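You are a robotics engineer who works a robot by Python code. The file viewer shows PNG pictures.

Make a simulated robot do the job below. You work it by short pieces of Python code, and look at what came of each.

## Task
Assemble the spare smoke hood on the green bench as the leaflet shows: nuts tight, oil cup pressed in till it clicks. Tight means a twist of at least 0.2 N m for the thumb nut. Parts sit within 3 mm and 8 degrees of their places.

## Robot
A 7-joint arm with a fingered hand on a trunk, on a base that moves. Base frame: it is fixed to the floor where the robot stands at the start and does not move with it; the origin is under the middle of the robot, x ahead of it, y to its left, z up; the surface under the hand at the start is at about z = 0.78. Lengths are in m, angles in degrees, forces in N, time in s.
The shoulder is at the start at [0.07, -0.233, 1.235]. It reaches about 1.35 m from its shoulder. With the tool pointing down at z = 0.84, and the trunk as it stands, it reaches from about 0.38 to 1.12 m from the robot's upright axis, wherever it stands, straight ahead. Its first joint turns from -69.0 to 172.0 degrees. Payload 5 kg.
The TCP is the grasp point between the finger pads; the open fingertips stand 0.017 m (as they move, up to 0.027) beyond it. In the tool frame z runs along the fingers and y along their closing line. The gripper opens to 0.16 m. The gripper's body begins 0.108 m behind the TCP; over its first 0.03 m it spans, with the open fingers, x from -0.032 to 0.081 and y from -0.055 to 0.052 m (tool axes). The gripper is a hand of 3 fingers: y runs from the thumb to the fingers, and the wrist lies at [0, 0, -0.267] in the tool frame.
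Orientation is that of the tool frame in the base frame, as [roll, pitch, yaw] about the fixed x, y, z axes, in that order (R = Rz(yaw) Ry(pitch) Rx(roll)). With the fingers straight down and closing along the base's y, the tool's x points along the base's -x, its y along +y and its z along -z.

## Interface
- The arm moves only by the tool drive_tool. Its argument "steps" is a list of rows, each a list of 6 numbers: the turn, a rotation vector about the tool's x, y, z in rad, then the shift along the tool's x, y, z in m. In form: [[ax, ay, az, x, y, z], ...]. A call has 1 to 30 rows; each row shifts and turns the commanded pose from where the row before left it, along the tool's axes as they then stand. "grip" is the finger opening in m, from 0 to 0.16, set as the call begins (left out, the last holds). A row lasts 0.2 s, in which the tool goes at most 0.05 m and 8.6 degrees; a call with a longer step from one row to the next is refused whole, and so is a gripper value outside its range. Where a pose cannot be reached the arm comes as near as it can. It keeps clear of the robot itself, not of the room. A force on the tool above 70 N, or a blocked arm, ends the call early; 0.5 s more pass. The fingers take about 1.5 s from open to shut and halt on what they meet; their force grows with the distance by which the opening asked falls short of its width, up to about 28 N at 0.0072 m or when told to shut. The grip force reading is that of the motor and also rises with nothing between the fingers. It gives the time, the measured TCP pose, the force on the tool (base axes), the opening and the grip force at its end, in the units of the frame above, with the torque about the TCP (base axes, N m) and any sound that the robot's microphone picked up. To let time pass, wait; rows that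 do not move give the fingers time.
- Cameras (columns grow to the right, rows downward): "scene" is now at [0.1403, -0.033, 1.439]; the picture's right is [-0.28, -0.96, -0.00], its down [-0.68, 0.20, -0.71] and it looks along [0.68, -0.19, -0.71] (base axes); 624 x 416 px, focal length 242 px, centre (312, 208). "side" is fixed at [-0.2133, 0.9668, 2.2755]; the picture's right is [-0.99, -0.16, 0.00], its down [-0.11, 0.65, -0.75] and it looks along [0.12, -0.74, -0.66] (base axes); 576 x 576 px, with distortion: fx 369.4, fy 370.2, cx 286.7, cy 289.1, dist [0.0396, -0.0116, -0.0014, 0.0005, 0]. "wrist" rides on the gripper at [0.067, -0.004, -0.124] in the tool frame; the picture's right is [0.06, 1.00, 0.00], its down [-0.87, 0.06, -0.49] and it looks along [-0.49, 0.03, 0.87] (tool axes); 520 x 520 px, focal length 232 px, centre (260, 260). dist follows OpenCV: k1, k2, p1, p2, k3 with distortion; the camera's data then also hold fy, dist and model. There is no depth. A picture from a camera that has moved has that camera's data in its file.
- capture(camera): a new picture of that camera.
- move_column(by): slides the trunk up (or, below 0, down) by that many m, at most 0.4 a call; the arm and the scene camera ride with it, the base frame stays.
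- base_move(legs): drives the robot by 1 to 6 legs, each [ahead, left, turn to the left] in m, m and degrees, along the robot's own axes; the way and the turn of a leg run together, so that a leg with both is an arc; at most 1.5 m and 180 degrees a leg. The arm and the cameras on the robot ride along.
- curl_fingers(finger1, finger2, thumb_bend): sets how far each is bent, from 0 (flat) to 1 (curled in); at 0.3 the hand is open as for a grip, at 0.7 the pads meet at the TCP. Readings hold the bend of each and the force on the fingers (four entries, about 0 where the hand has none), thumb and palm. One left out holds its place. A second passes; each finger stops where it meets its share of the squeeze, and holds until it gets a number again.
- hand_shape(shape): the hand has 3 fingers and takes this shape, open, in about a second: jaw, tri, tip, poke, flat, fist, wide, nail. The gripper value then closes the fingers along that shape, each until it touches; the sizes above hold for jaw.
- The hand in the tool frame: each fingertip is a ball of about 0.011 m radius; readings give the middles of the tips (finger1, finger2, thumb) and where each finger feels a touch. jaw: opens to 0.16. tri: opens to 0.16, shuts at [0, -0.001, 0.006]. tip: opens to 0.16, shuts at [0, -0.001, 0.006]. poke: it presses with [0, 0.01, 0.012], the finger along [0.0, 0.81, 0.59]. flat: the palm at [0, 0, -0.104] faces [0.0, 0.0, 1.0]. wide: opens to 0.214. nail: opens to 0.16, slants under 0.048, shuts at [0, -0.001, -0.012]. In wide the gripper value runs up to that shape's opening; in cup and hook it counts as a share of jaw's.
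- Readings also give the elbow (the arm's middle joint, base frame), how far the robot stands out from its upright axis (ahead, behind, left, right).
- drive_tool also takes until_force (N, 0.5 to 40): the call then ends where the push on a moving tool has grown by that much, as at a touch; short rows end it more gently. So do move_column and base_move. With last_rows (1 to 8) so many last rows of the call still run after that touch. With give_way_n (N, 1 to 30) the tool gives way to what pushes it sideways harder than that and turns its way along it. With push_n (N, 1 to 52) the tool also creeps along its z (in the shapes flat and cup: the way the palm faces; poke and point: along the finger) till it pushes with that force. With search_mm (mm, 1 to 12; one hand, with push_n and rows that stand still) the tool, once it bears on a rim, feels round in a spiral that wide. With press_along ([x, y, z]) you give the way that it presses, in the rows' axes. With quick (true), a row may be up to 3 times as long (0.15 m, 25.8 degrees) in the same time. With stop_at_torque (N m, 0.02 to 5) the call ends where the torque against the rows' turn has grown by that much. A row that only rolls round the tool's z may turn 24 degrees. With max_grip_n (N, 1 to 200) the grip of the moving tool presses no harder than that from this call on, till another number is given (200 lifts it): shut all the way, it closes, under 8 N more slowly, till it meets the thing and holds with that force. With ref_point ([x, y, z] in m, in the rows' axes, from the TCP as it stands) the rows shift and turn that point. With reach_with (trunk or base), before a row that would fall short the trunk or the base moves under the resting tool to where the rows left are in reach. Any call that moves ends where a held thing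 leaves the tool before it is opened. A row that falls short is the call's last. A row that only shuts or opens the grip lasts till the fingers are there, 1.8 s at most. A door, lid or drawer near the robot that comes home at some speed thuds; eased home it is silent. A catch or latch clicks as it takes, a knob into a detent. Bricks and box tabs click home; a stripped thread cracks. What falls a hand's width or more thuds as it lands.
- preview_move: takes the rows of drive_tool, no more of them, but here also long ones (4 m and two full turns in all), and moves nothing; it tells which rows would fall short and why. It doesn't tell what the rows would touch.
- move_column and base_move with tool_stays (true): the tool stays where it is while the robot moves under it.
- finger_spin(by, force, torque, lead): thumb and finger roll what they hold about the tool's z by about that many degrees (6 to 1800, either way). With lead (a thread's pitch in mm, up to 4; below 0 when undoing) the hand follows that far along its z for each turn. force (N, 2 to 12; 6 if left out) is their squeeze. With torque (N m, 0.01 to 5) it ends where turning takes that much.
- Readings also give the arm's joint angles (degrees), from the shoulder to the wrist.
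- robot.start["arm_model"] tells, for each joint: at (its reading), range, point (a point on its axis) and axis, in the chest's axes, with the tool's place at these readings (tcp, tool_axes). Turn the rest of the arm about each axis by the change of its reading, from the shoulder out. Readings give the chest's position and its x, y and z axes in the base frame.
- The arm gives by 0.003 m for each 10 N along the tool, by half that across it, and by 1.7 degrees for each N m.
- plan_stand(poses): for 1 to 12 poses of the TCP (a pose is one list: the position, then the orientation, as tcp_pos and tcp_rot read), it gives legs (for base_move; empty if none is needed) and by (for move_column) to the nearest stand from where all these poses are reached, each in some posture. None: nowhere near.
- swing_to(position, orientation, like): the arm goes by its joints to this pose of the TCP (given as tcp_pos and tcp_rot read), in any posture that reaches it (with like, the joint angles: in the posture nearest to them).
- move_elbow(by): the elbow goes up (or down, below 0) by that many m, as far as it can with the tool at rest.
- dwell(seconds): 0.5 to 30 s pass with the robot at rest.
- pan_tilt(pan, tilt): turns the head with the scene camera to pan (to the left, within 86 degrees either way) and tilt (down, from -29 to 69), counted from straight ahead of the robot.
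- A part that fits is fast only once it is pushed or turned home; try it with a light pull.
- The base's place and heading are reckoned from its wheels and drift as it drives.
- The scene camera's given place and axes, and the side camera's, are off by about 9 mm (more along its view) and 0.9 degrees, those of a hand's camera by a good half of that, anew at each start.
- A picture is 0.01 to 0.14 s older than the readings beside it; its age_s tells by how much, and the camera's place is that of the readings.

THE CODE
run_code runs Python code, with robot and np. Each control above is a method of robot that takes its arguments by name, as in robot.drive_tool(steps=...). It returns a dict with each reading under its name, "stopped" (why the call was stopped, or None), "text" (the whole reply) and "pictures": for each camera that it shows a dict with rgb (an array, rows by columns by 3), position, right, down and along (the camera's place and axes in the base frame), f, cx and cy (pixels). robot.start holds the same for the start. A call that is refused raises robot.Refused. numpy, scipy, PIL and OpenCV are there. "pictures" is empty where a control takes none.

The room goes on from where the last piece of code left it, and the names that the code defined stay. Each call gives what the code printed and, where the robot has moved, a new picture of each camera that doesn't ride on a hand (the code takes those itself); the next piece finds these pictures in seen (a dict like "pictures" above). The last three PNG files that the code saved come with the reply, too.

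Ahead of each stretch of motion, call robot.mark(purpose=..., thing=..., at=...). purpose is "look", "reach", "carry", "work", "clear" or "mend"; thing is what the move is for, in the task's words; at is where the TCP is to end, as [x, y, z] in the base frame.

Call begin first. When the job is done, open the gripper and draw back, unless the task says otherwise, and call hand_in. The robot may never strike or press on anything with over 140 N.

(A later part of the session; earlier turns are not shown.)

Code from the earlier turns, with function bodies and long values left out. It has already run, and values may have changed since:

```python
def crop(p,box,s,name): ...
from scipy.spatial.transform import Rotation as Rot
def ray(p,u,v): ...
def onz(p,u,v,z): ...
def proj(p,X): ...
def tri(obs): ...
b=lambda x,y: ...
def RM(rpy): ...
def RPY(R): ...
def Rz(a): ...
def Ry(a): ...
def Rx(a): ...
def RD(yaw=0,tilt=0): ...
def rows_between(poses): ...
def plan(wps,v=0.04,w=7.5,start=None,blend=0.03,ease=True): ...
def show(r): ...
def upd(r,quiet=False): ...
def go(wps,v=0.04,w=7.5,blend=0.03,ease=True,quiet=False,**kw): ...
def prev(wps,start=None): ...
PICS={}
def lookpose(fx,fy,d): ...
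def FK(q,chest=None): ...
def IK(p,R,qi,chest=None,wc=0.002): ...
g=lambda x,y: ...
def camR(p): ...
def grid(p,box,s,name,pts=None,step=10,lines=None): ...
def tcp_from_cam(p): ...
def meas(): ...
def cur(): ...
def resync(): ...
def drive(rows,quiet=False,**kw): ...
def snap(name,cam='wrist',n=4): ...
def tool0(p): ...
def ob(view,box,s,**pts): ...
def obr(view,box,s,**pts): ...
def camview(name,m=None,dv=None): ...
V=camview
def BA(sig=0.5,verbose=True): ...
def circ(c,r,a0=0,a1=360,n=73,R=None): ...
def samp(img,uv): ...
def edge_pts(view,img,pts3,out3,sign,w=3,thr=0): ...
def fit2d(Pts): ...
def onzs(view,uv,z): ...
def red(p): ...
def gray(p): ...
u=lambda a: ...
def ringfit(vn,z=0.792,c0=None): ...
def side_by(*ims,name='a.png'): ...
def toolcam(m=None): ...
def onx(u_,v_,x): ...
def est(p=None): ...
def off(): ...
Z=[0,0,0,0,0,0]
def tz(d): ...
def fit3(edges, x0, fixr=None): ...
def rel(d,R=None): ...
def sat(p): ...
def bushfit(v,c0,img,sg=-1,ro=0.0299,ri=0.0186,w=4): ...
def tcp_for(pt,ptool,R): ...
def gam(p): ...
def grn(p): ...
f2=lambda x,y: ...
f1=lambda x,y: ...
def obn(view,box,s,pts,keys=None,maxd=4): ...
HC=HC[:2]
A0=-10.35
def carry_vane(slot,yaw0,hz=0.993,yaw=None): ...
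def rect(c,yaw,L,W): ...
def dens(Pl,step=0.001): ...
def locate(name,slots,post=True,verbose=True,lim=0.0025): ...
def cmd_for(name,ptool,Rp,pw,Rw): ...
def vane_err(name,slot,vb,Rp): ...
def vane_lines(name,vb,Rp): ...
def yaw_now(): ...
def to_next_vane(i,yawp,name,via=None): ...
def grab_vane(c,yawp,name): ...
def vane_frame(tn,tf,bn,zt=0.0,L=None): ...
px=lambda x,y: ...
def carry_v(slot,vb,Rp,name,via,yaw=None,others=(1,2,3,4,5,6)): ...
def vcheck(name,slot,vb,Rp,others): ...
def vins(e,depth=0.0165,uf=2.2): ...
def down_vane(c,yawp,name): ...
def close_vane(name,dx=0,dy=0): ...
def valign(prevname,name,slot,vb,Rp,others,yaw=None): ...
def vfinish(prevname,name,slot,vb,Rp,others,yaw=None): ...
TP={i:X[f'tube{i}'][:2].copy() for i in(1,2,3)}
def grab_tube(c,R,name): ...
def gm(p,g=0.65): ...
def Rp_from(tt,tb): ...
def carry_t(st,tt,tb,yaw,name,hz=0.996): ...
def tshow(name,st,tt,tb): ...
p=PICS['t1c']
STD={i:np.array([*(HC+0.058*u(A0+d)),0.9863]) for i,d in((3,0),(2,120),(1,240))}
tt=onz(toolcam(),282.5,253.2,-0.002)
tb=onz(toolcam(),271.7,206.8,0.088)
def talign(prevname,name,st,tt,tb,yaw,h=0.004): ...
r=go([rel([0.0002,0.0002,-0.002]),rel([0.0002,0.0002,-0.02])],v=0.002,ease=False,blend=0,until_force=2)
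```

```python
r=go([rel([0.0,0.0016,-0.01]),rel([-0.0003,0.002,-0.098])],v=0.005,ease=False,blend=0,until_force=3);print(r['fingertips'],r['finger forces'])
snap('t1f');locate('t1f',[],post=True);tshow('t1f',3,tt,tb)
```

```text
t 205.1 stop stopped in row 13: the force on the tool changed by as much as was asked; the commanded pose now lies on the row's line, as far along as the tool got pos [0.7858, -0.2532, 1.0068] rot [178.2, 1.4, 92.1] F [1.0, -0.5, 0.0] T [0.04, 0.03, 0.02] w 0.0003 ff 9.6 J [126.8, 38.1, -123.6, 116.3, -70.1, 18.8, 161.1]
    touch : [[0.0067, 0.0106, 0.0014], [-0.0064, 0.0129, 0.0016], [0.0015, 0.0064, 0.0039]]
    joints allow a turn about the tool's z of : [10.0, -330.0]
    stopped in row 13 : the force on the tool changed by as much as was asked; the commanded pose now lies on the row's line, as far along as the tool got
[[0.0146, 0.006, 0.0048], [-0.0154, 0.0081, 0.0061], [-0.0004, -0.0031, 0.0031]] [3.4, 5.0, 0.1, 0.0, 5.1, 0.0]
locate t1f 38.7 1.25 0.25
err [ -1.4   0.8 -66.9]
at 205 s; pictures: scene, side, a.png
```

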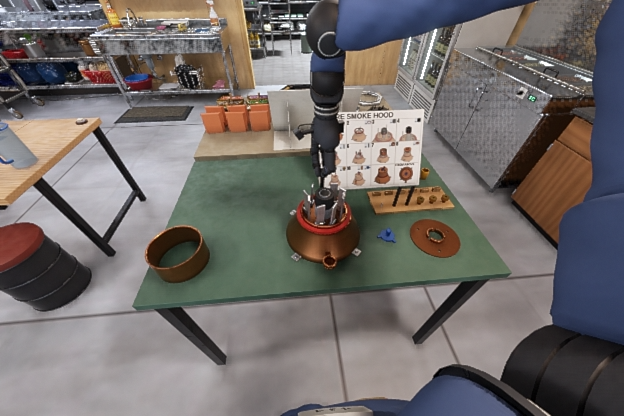

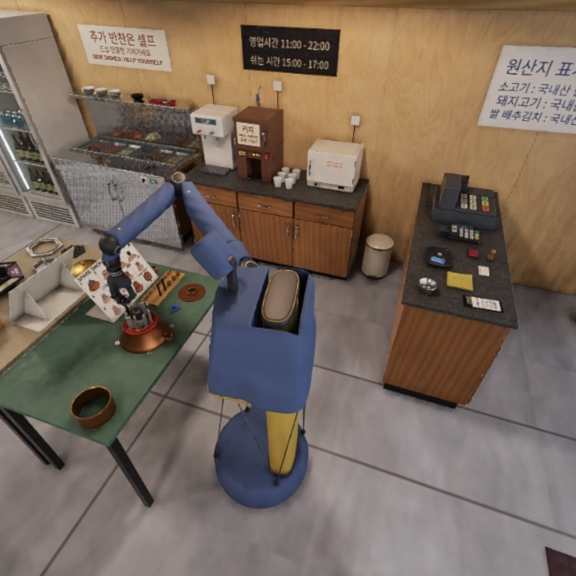

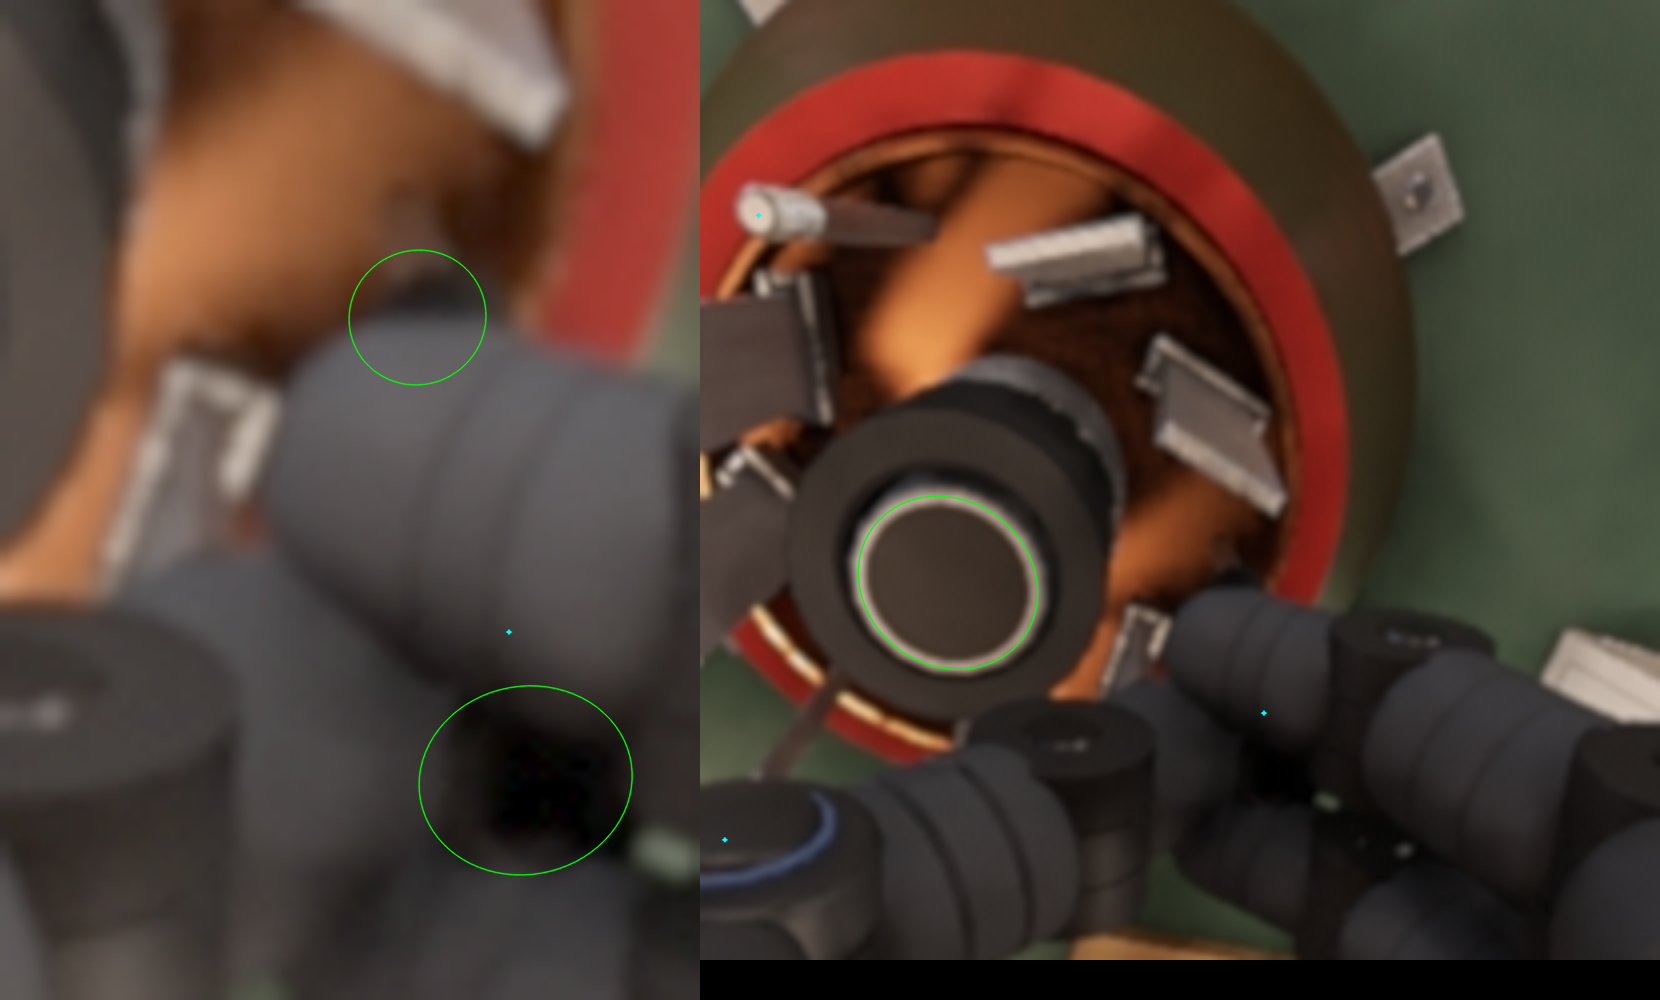

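```python
r=go([rel([0.001,-0.0006,-0.004]),rel([0.001,-0.0006,-0.035])],v=0.005,ease=False,blend=0,until_force=6);print(r['fingertips'],r['finger forces'])
p0=cur()[0]
robot.mark(purpose='clear',thing='spacer tube',at=[*map(float,p0[:2]),1.02])
r=drive([Z],grip=0.02);print(r['fingertips'])
r=go([rel([0,0,0.012]),rel([0,0,0.05])],v=0.02,ease=False,blend=0)
snap('t1g');locate('t1g',[],post=True);v=V('t1g')
grid(gm(v),(200,130,340,290),6,'a.png',lines=[proj(v,circ([*STD[3][:2],z],0.0064)) for z in(0.877,0.967)])
```

```text
t 207.0 stop None pos [0.7879, -0.2536, 0.9732] rot [178.2, 1.4, 92.1] F [0.0, -3.7, 1.2] T [0.0, 0.01, -0.07] w 0.0003 ff 10.3 J [123.9, 38.2, -123.9, 116.5, -69.0, 15.8, 161.5]
    touch : [None, [-0.007, 0.0131, -0.0004], [0.0015, 0.0049, 0.0038]]
    joints allow a turn about the tool's z of : [10.0, -330.0]
   meas-cmd mm [1.1 0.2 1.4] [0. 0. 0.]
[[0.0151, 0.0055, 0.0052], [-0.0156, 0.0081, 0.0051], [-0.0004, -0.0031, 0.0031]] [0.1, 6.1, 0.0, 0.0, 6.4, 0.1]
t 208.3 stop None pos [0.7886, -0.2514, 0.9768] rot [177.9, 1.1, 92.1] F [10.3, -0.5, 6.6] T [0.05, -0.05, -0.07] w 0.021 ff 0.0 J [124.0, 38.2, -123.8, 116.3, -69.0, 15.9, 161.4]
    mean force : [3.75, -2.36, 3.03]
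    touch : [None, None, [0.007, -0.0207, 0.0138]]
    joints allow a turn about the tool's z of : [10.0, -330.0]
   meas-cmd mm [1.8 2.4 5. ] [ 0.31 -0.29  0.01]
[[0.0155, 0.0209, 0.0059], [-0.0146, 0.0213, 0.0061], [-0.0006, -0.0169, 0.0022]]
t 209.6 stop None pos [0.788, -0.2545, 1.0243] rot [178.1, 1.2, 92.1] F [0.4, 0.4, 0.2] T [0.0, -0.01, 0.03] w 0.0203 ff 0.0 J [128.0, 38.1, -123.2, 115.8, -70.9, 20.3, 160.5]
    joints allow a turn about the tool's z of : [10.0, -330.0]
   meas-cmd mm [ 1.2 -0.7  2.5] [ 0.2  -0.09  0.  ]
locate t1g 38.8 0.75 0.5
at 210 s; pictures: scene, side, a.png
```

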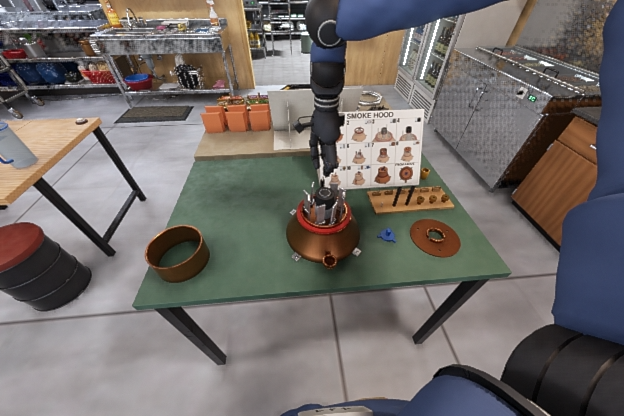

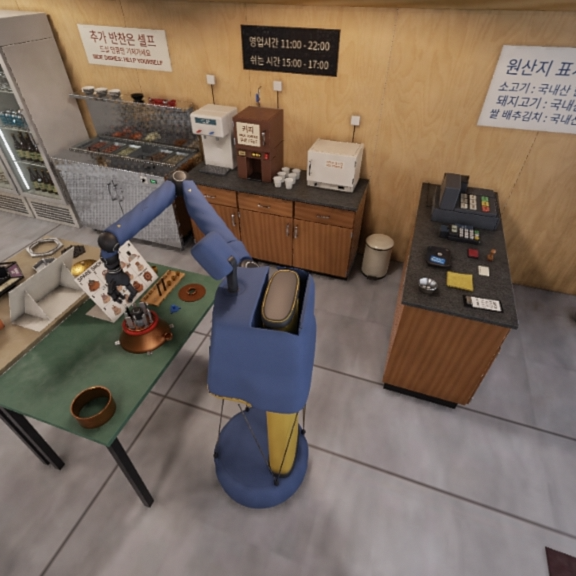

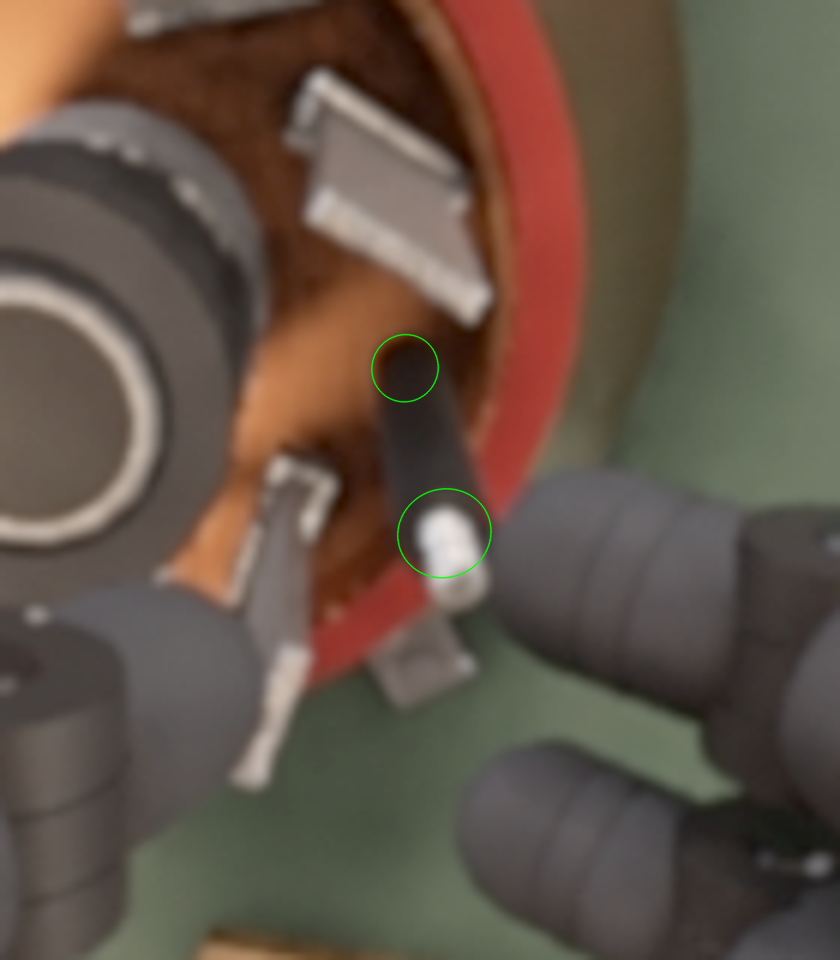

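```python
def to_tube(i,yaw,name):
    p0=cur()[0];y0=yaw_now();c=TP[i];f=lambda a:RD(y0+(yaw-y0)*a)
    robot.mark(purpose='reach',thing='spacer tube',at=[*map(float,c),0.881])
    m=lambda a:p0[:2]+(c-p0[:2])*a
    r=go([([*m(0.4),1.025],f(0.4)),([*m(0.97),0.965],f(0.95)),([*c,0.92],f(1))],grip=0.026,blend=0.02,w=8)
    p=snap(name);v=V(name);grid(p,(200,130,320,290),6,'a.png',lines=[proj(v,circ([*c,0.884],0.0062))])
to_tube(2,-25,'t2a')
```

```text
t 212.2 stop None pos [0.7839, -0.5408, 0.9198] rot [-180.0, -0.4, 154.7] F [-0.2, 0.6, -0.2] T [-0.03, 0.0, 0.02] w 0.0261 ff 0.0 J [127.1, 60.0, -135.2, 106.6, -73.7, 13.4, 66.5]
    joints allow a turn about the tool's z of : [100.0, -240.0]
   meas-cmd mm [ 0.3  1.4 -0.2] [ 0.17  0.36 -0.3 ]
at 212 s; pictures: scene, side, a.png
```

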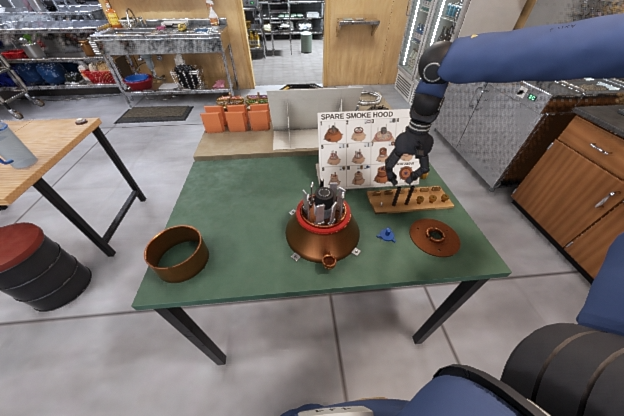

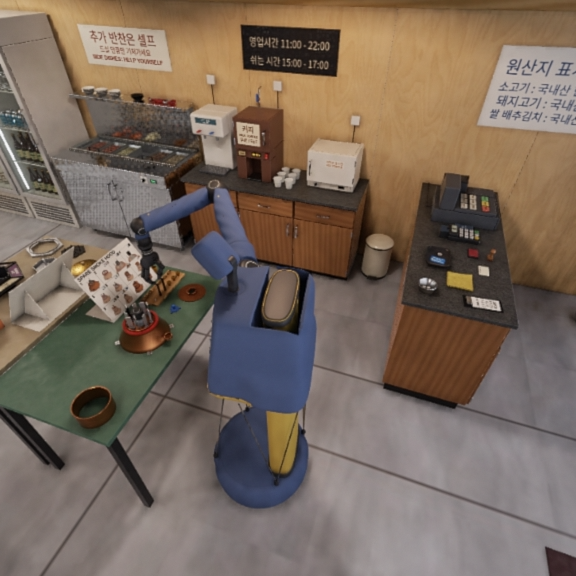

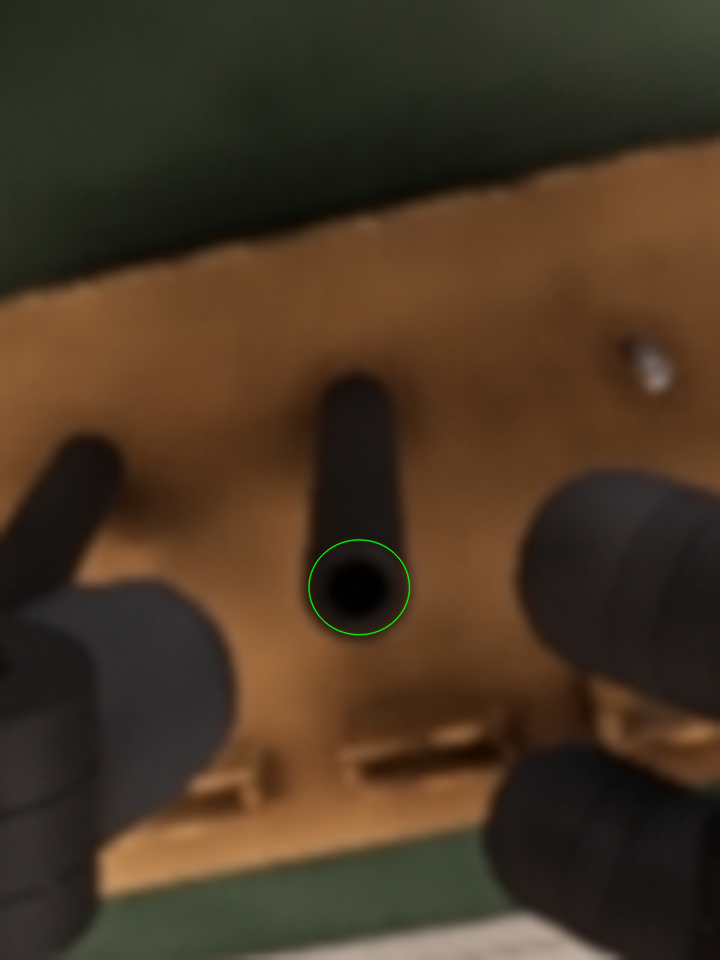

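```python
def grab_tube(c,R,name,g=0.0012):
    o=off();t=np.array([*c,0.8815])-R@np.array([-0.001,0.005,0])
    r=go([(t+[0,0,0.02]-o,R),(t-o,R)],v=0.018,ease=False,blend=0,quiet=True)
    r=drive([Z],grip=g,max_grip_n=8);print(r['fingertips'],r['finger forces'])
    p=snap(name);print(V(name)['tool'][0])
    grid(gm(p),(230,175,300,275),10,'a.png')
c=onz(V('t2a'),200+357/6,130+590/6,0.884)[:2];print(c)
grab_tube(c,RD(-38),'t2b')
```

```text
[ 0.7838 -0.5426]
t 215.2 stop None pos [0.7816, -0.5466, 0.8797] rot [179.8, -0.1, 141.9] F [-0.4, 1.1, 0.3] T [0.03, 0.01, -0.02] w 0.0004 ff 8.0 J [122.9, 61.3, -134.1, 106.5, -71.7, 10.1, 78.8]
    mean force : [-0.18, 0.05, 0.07]
    touch : [[0.0082, 0.0075, 0.006], [-0.0061, 0.0041, 0.0053], [0.0021, -0.0017, 0.0043]]
    joints allow a turn about the tool's z of : [90.0, -250.0]
   meas-cmd mm [ 1.4  0.5 -2. ] [ 0.22 -0.04 -0.1 ]
[[0.0153, 0.0109, 0.0061], [-0.015, 0.0058, 0.0048], [0.0011, -0.0111, 0.0039]] [3.9, 1.5, 0.0, 0.1, 4.9, 0.1]
[ 0.7805 -0.5453  0.8796]
at 215 s; pictures: scene, side, a.png
```

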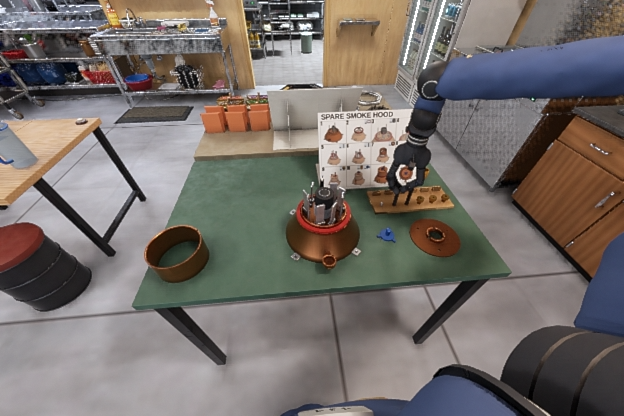

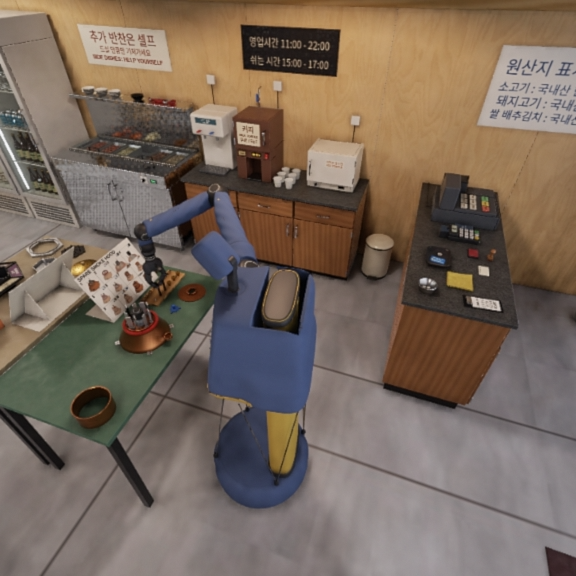

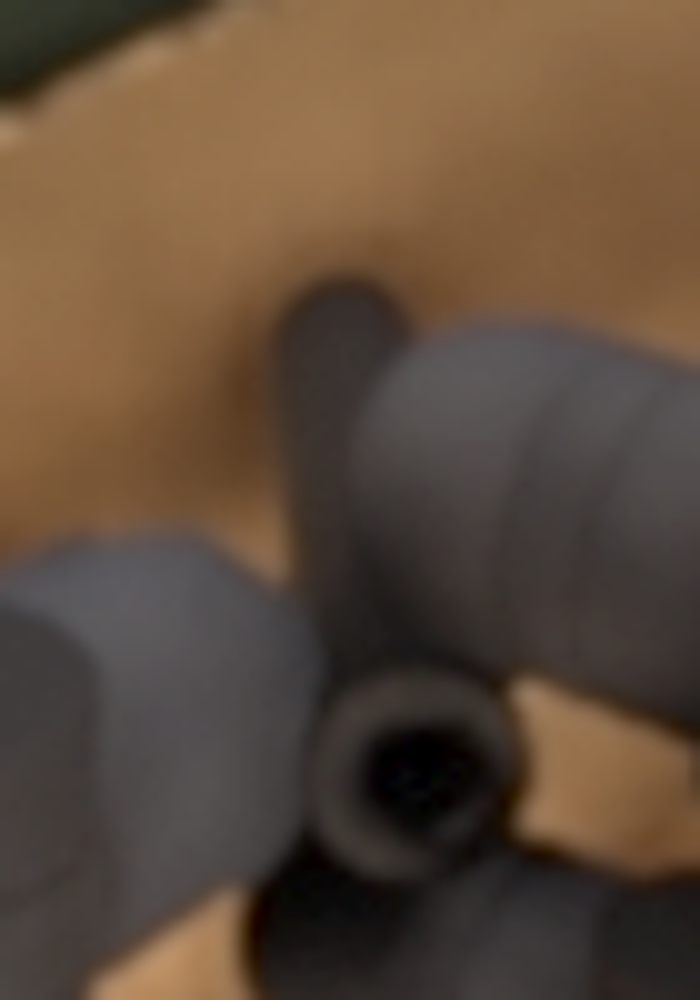

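```python
t,R=V('t2b')['tool'];zt=t[2]-0.884
tt=onz(toolcam(),230+417/10,175+775/10,zt);tb=onz(toolcam(),230+343/10,175+343/10,zt+0.090);print(tt,tb)
def carry_t(st,tt,tb,yaw,name,hz=0.996,mg=4):
    Rp=Rp_from(tt,tb);Rf=RD(yaw)@Rp.T;tg_=np.array([*STD[st][:2],hz])-Rf@tb;p0=cur()[0];y0=yaw_now()
    rows=[tz(-0.004),tz(-0.008),tz(-0.014),tz(-0.02)];s0=(p0+[0,0,0.046],cur()[1])
    m=p0+(tg_-p0)*0.45
    wps=[([p0[0],p0[1],0.98],None),([m[0],m[1],1.105],RD(y0+(yaw-y0)*0.6)),([*tg_[:2],1.108],Rf),(tg_,Rf)]
    if 'every row' not in prev(wps)['text']: return
    robot.mark(purpose='carry',thing='spacer tube',at=[*map(float,tg_[:2]),0.967])
    r=drive(rows+plan(wps,v=0.04,w=8,start=s0,blend=0.02),max_grip_n=mg);print(r['fingertips'],r['finger forces'])
    p=snap(name);locate(name,[],post=True);tshow(name,st,tt,tb)
carry_t(2,tt,tb,-10,'t2c')
```

```text
[-0.0003  0.006  -0.0044] [-0.0016  0.0033  0.0856]
every row is in reach
fingertips at the last pose, as now bent (base frame): [[0.712, -0.183, 1.077], [0.74, -0.193, 1.077], [0.723, -0.207, 1.078]]
t 219.3 stop None pos [0.7271, -0.1976, 1.0836] rot [178.3, -0.8, 169.7] F [-0.4, -0.3, -0.9] T [0.0, -0.01, -0.02] w 0.0 ff 4.0 J [133.9, 36.5, -120.4, 121.3, -68.5, 28.7, 91.4]
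    touch : [[0.0079, 0.0072, 0.0056], [-0.0051, 0.005, 0.0067], [0.0024, -0.0012, 0.0043]]
    joints allow a turn about the tool's z of : [80.0, -260.0]
   meas-cmd mm [ 3.9 -2.1  2.1] [-0.02 -0.03 -0.31]
[[0.0153, 0.0116, 0.0072], [-0.0152, 0.0068, 0.006], [0.0011, -0.0111, 0.0039]] [3.3, 1.6, 0.1, 0.1, 2.7, 0.0]
locate t2c 25.5 0.5 -0.5
err [ 3.6 -2.5 11.7]
at 219 s; pictures: scene, side, a.png
```

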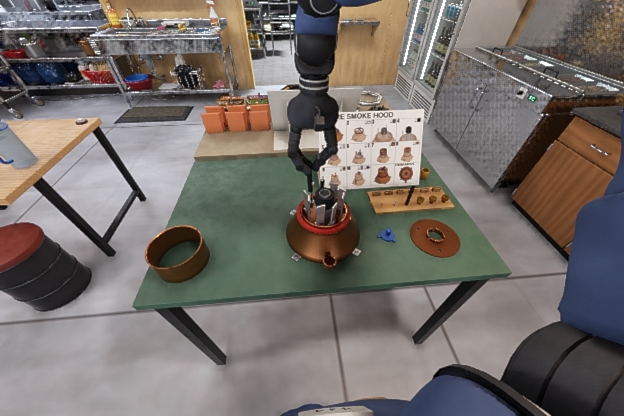

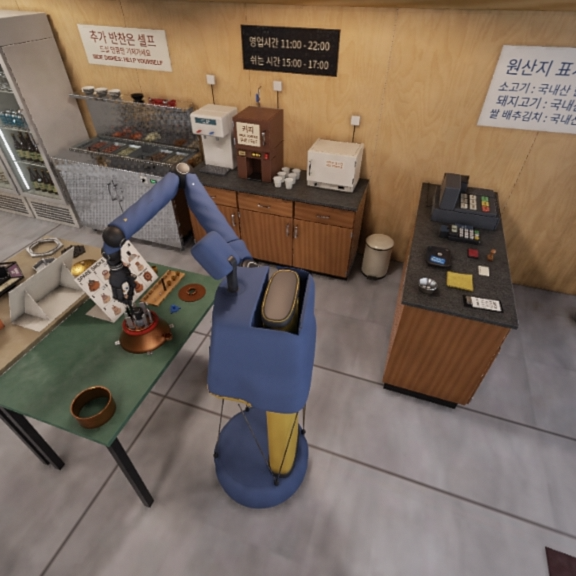

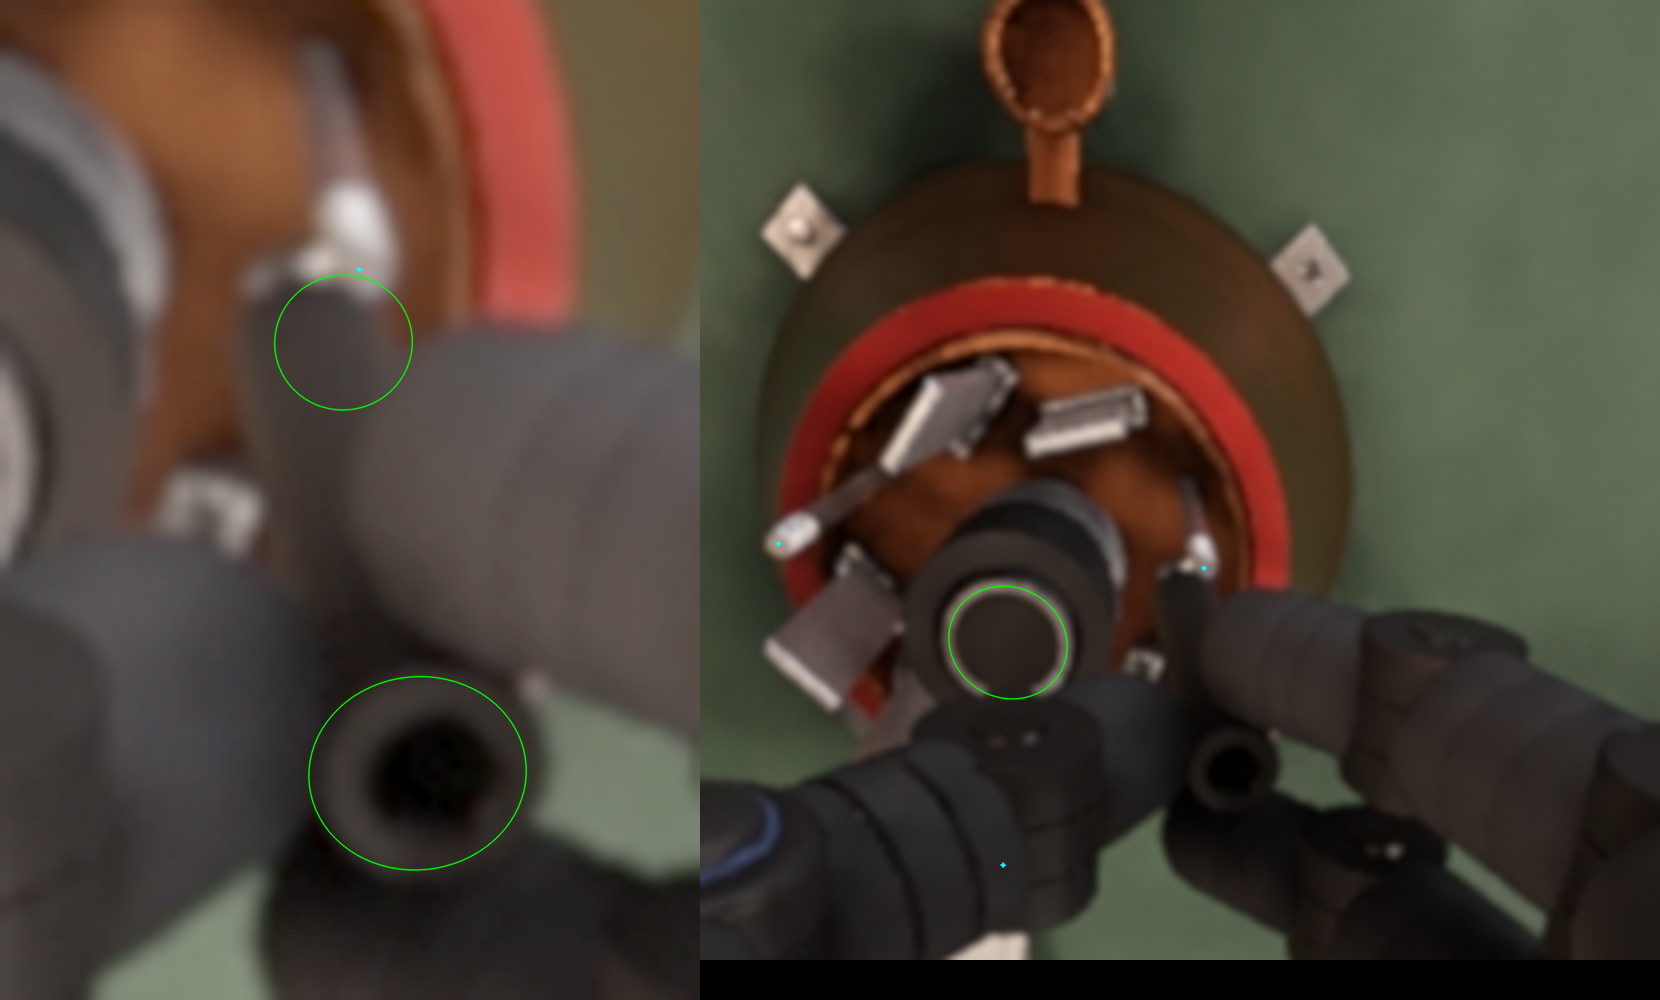

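```python
tt=onz(toolcam(),230+432/10,175+773/10,zt);tb=onz(toolcam(),230+313/10,175+349/10,zt+0.090);print(tt,tb)
def talign(prevname,name,st,tt,tb,yaw,h=0.004,relax=0.5):
    Rp=Rp_from(tt,tb)
    pc,Rc=cmd_for(prevname,tb,Rp,STD[st]+[0,0,h],RD(yaw));pc=pc+relax*(PICS[prevname]['T0'][0]-PICS[prevname]['cmd'][0]);print(pc-cur()[0],np.degrees(Rot.from_matrix(cur()[1].T@Rc).as_rotvec()))
    r=go([(pc,Rc)],v=0.005,w=2,ease=False);print(r['fingertips'],r['finger forces'])
    snap(name);locate(name,[],post=True);tshow(name,st,tt,tb)
talign('t2c','t2d',2,tt,tb,-10)
```

```text
[-0.0001  0.0069 -0.0044] [-0.0024  0.0005  0.0856]
[-0.002   0.0008 -0.0068] [-2.2776  0.5946 -0.2897]
t 220.2 stop None pos [0.7226, -0.1958, 1.076] rot [175.7, -1.5, 170.4] F [0.1, 0.5, 0.8] T [0.0, 0.01, -0.01] w 0.0 ff 4.2 J [133.0, 38.3, -120.0, 121.9, -67.0, 28.4, 90.9]
    touch : [[0.0079, 0.007, 0.007], [-0.0056, 0.0053, 0.0059], [0.0025, -0.0011, 0.0056]]
    joints allow a turn about the tool's z of : [80.0, -260.0]
   meas-cmd mm [ 1.4 -1.1  1.3] [0.31 0.03 0.06]
[[0.0153, 0.0116, 0.0072], [-0.0152, 0.0068, 0.006], [0.0011, -0.0111, 0.0039]] [3.2, 1.6, 0.0, 0.0, 2.6, 0.1]
locate t2d 19.7 1.25 -0.75
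err [ 0.6 -0.1  4.3]
at 220 s; pictures: scene, side, a.png
```

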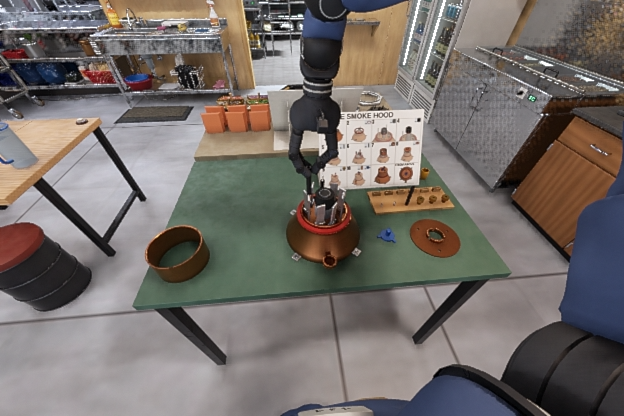

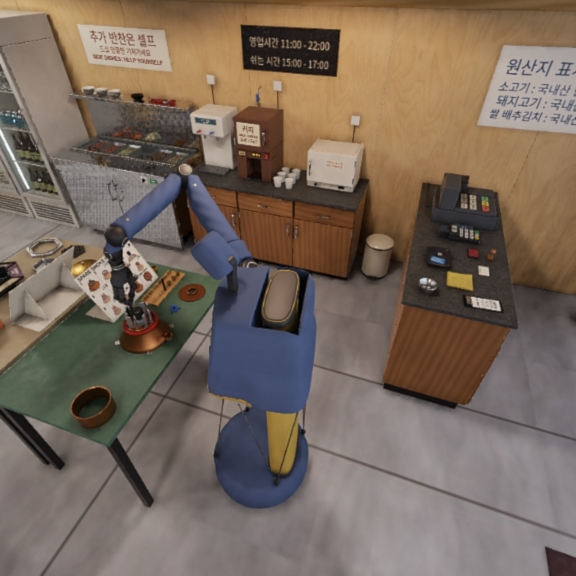

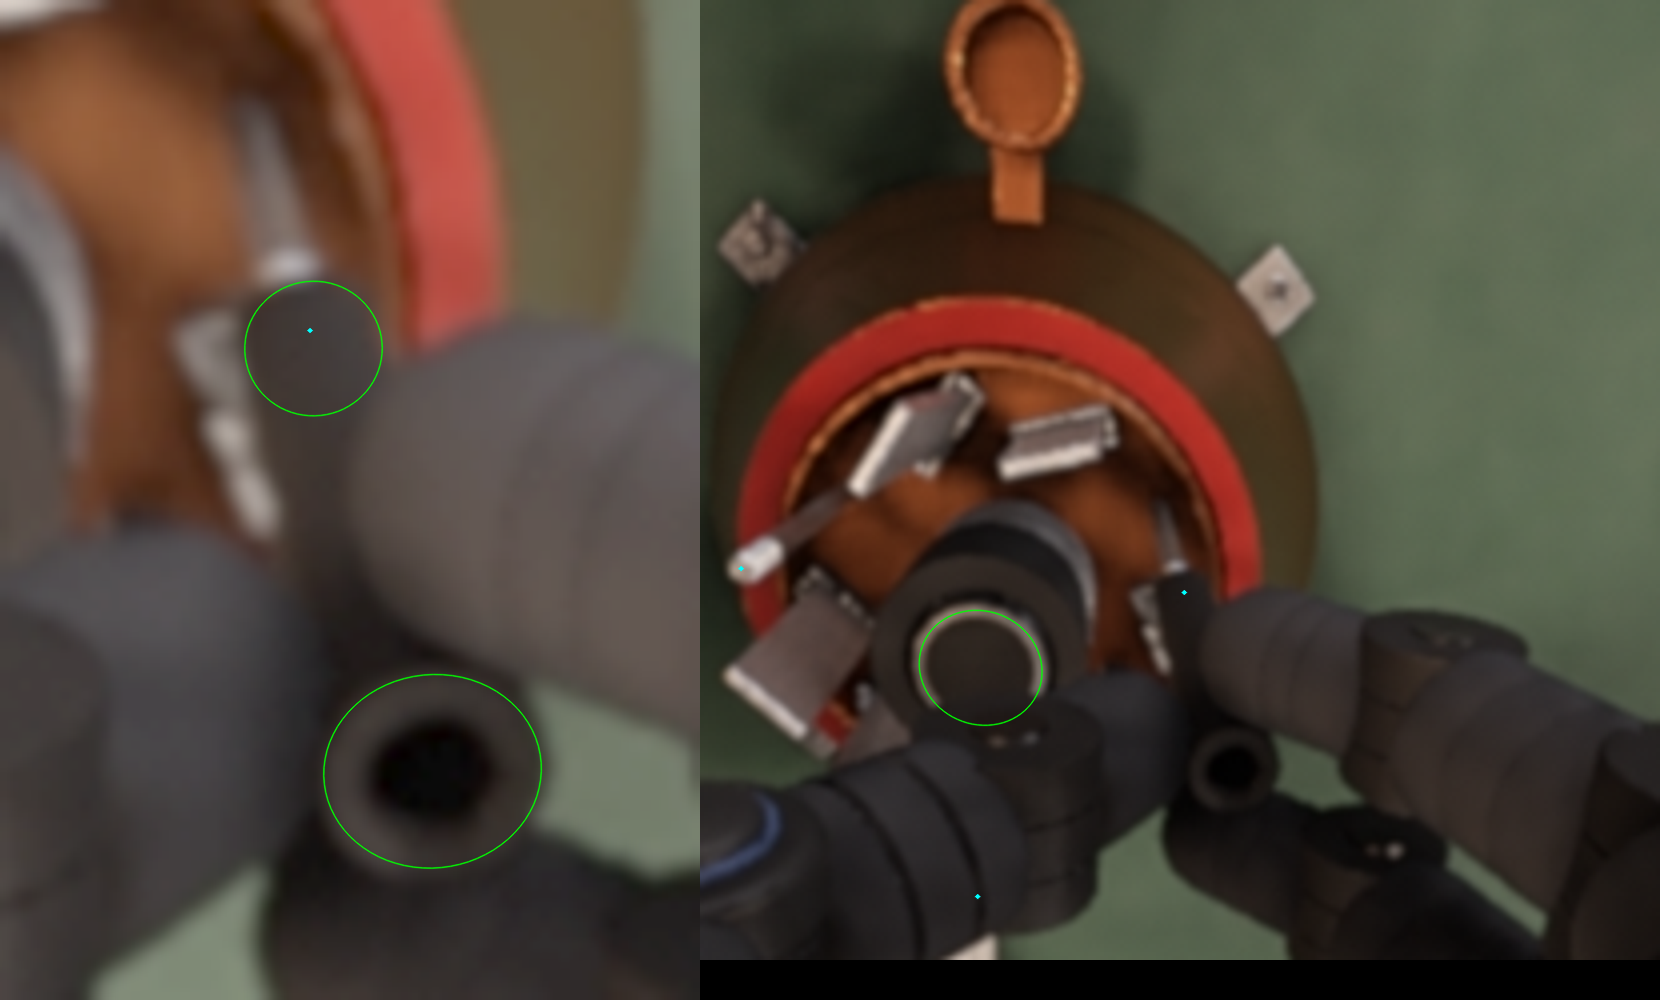

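```python
r=go([rel([-0.0002,-0.0004,-0.002]),rel([-0.0002,-0.0004,-0.02])],v=0.002,ease=False,blend=0,until_force=2);print(r['fingertips'],r['finger forces'])
snap('t2e');locate('t2e',[],post=True);tshow('t2e',2,tt,tb)
```

```text
t 222.7 stop None pos [0.722, -0.195, 1.0571] rot [175.7, -1.5, 170.4] F [-0.5, 0.8, 0.1] T [-0.02, 0.01, 0.0] w 0.0 ff 3.8 J [131.3, 38.5, -120.2, 122.5, -66.3, 26.4, 91.4]
    touch : [[0.0088, 0.007, 0.006], [-0.0064, 0.0047, 0.0058], [0.0015, -0.0011, 0.0043]]
    joints allow a turn about the tool's z of : [80.0, -260.0]
   meas-cmd mm [1.  0.1 2.4] [0.31 0.03 0.06]
[[0.0153, 0.0116, 0.0072], [-0.0152, 0.0068, 0.006], [0.0011, -0.0111, 0.0039]] [3.2, 1.5, 0.0, 0.0, 2.6, 0.0]
locate t2e 16.8 1.0 -0.0
err [ -0.7   1.2 -14.3]
at 223 s; pictures: scene, side, a.png
```

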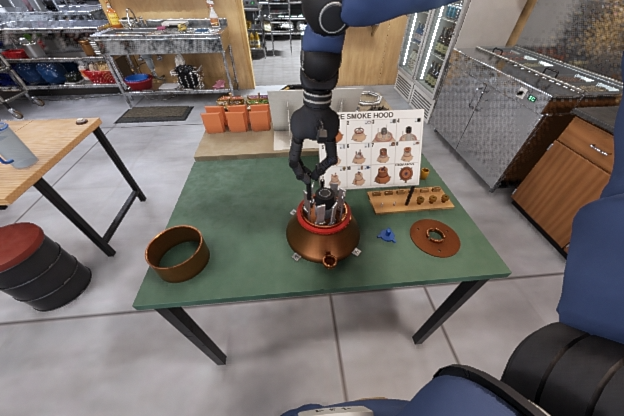

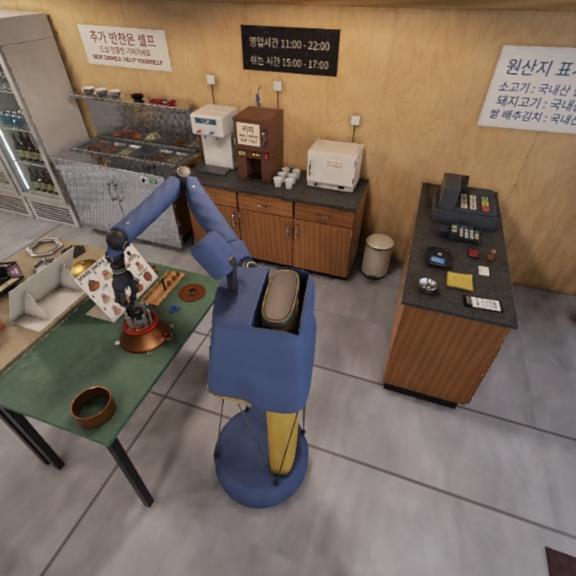

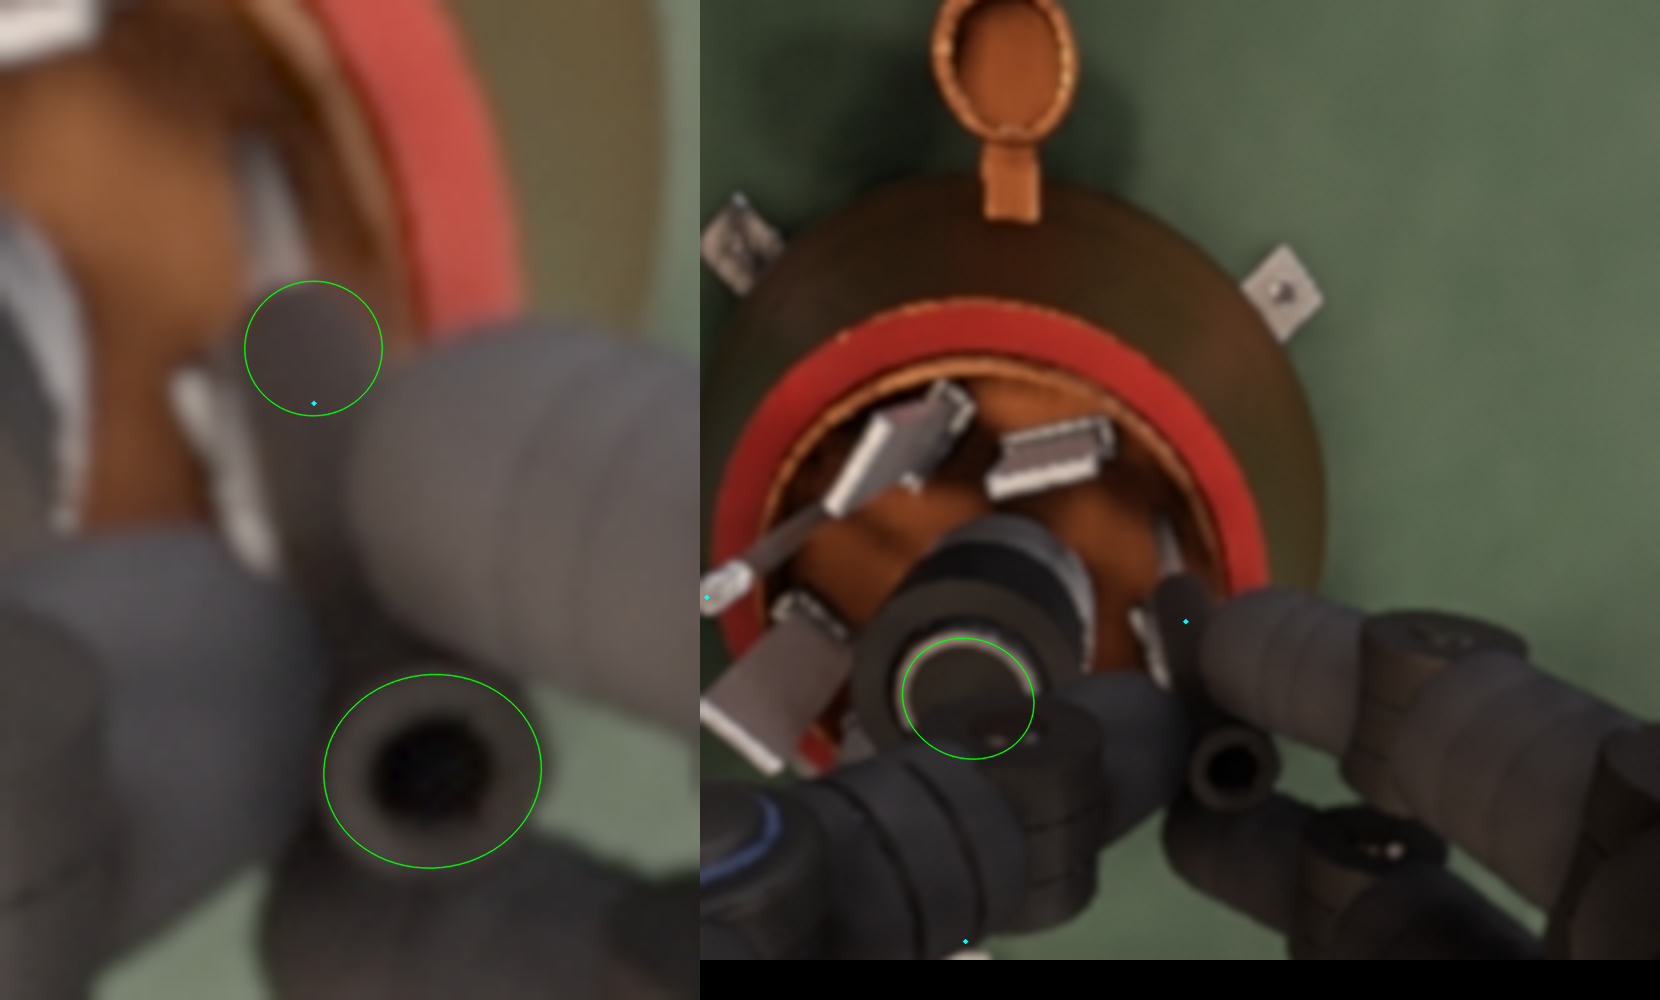

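```python
def tube_down(st,name,d):
    r=go([rel([d[0],d[1],-0.01]),rel([d[0],d[1],0.976-meas()[0][2]])],v=0.005,ease=False,blend=0,until_force=6);print(r['fingertips'],r['finger forces'])
    p0=cur()[0]
    robot.mark(purpose='clear',thing='spacer tube',at=[*map(float,p0[:2]),1.025])
    r=drive([Z],grip=0.016);print(r['fingertips'])
    r=go([rel([0,0,0.012]),rel([0,0,0.05])],v=0.02,ease=False,blend=0)
    snap(name);v=V(name)
    grid(gm(v),(130,130,340,340),5,'a.png',lines=[proj(v,circ([*STD[st][:2],z],0.0064)) for z in(0.877,0.967)])
tube_down(2,'t2f',(0.0004,-0.0008))
```

```text
t 226.5 stop None pos [0.7223, -0.1959, 0.9745] rot [175.8, -1.5, 170.4] F [-0.6, 0.1, -0.3] T [-0.02, 0.0, -0.02] w 0.0 ff 3.0 J [125.0, 38.1, -122.8, 123.7, -62.7, 18.3, 92.2]
    touch : [[0.0069, 0.0066, 0.0059], [-0.0056, 0.0037, 0.0055], [0.0018, -0.0006, 0.0056]]
    joints allow a turn about the tool's z of : [80.0, -260.0]
   meas-cmd mm [ 0.9 -0.   0.9] [0.21 0.05 0.06]
[[0.0153, 0.0116, 0.0072], [-0.0147, 0.0065, 0.0069], [0.0011, -0.0111, 0.0039]] [2.6, 2.2, 0.0, 0.1, 2.9, 0.0]
t 227.5 stop None pos [0.7222, -0.1957, 0.9748] rot [175.7, -1.5, 170.4] F [-0.7, -0.7, -0.1] T [-0.02, 0.02, 0.01] w 0.0171 ff 0.0 J [125.0, 38.1, -122.8, 123.7, -62.7, 18.3, 92.2]
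    mean force : [0.22, -0.48, -0.1]
    joints allow a turn about the tool's z of : [80.0, -260.0]
   meas-cmd mm [0.8 0.2 1.2] [0.31 0.03 0.06]
[[0.0146, 0.019, 0.0059], [-0.0139, 0.0191, 0.006], [-0.0007, -0.02, 0.0044]]
t 228.5 stop None pos [0.7228, -0.1968, 1.0242] rot [175.8, -1.4, 170.2] F [0.1, -0.2, 0.7] T [-0.01, 0.02, 0.01] w 0.017 ff 0.1 J [128.9, 38.5, -121.3, 123.1, -64.8, 23.1, 91.7]
    joints allow a turn about the tool's z of : [80.0, -260.0]
   meas-cmd mm [ 1.4 -0.9  0.6] [ 0.2  -0.05 -0.14]
at 229 s; pictures: scene, side, a.png
```

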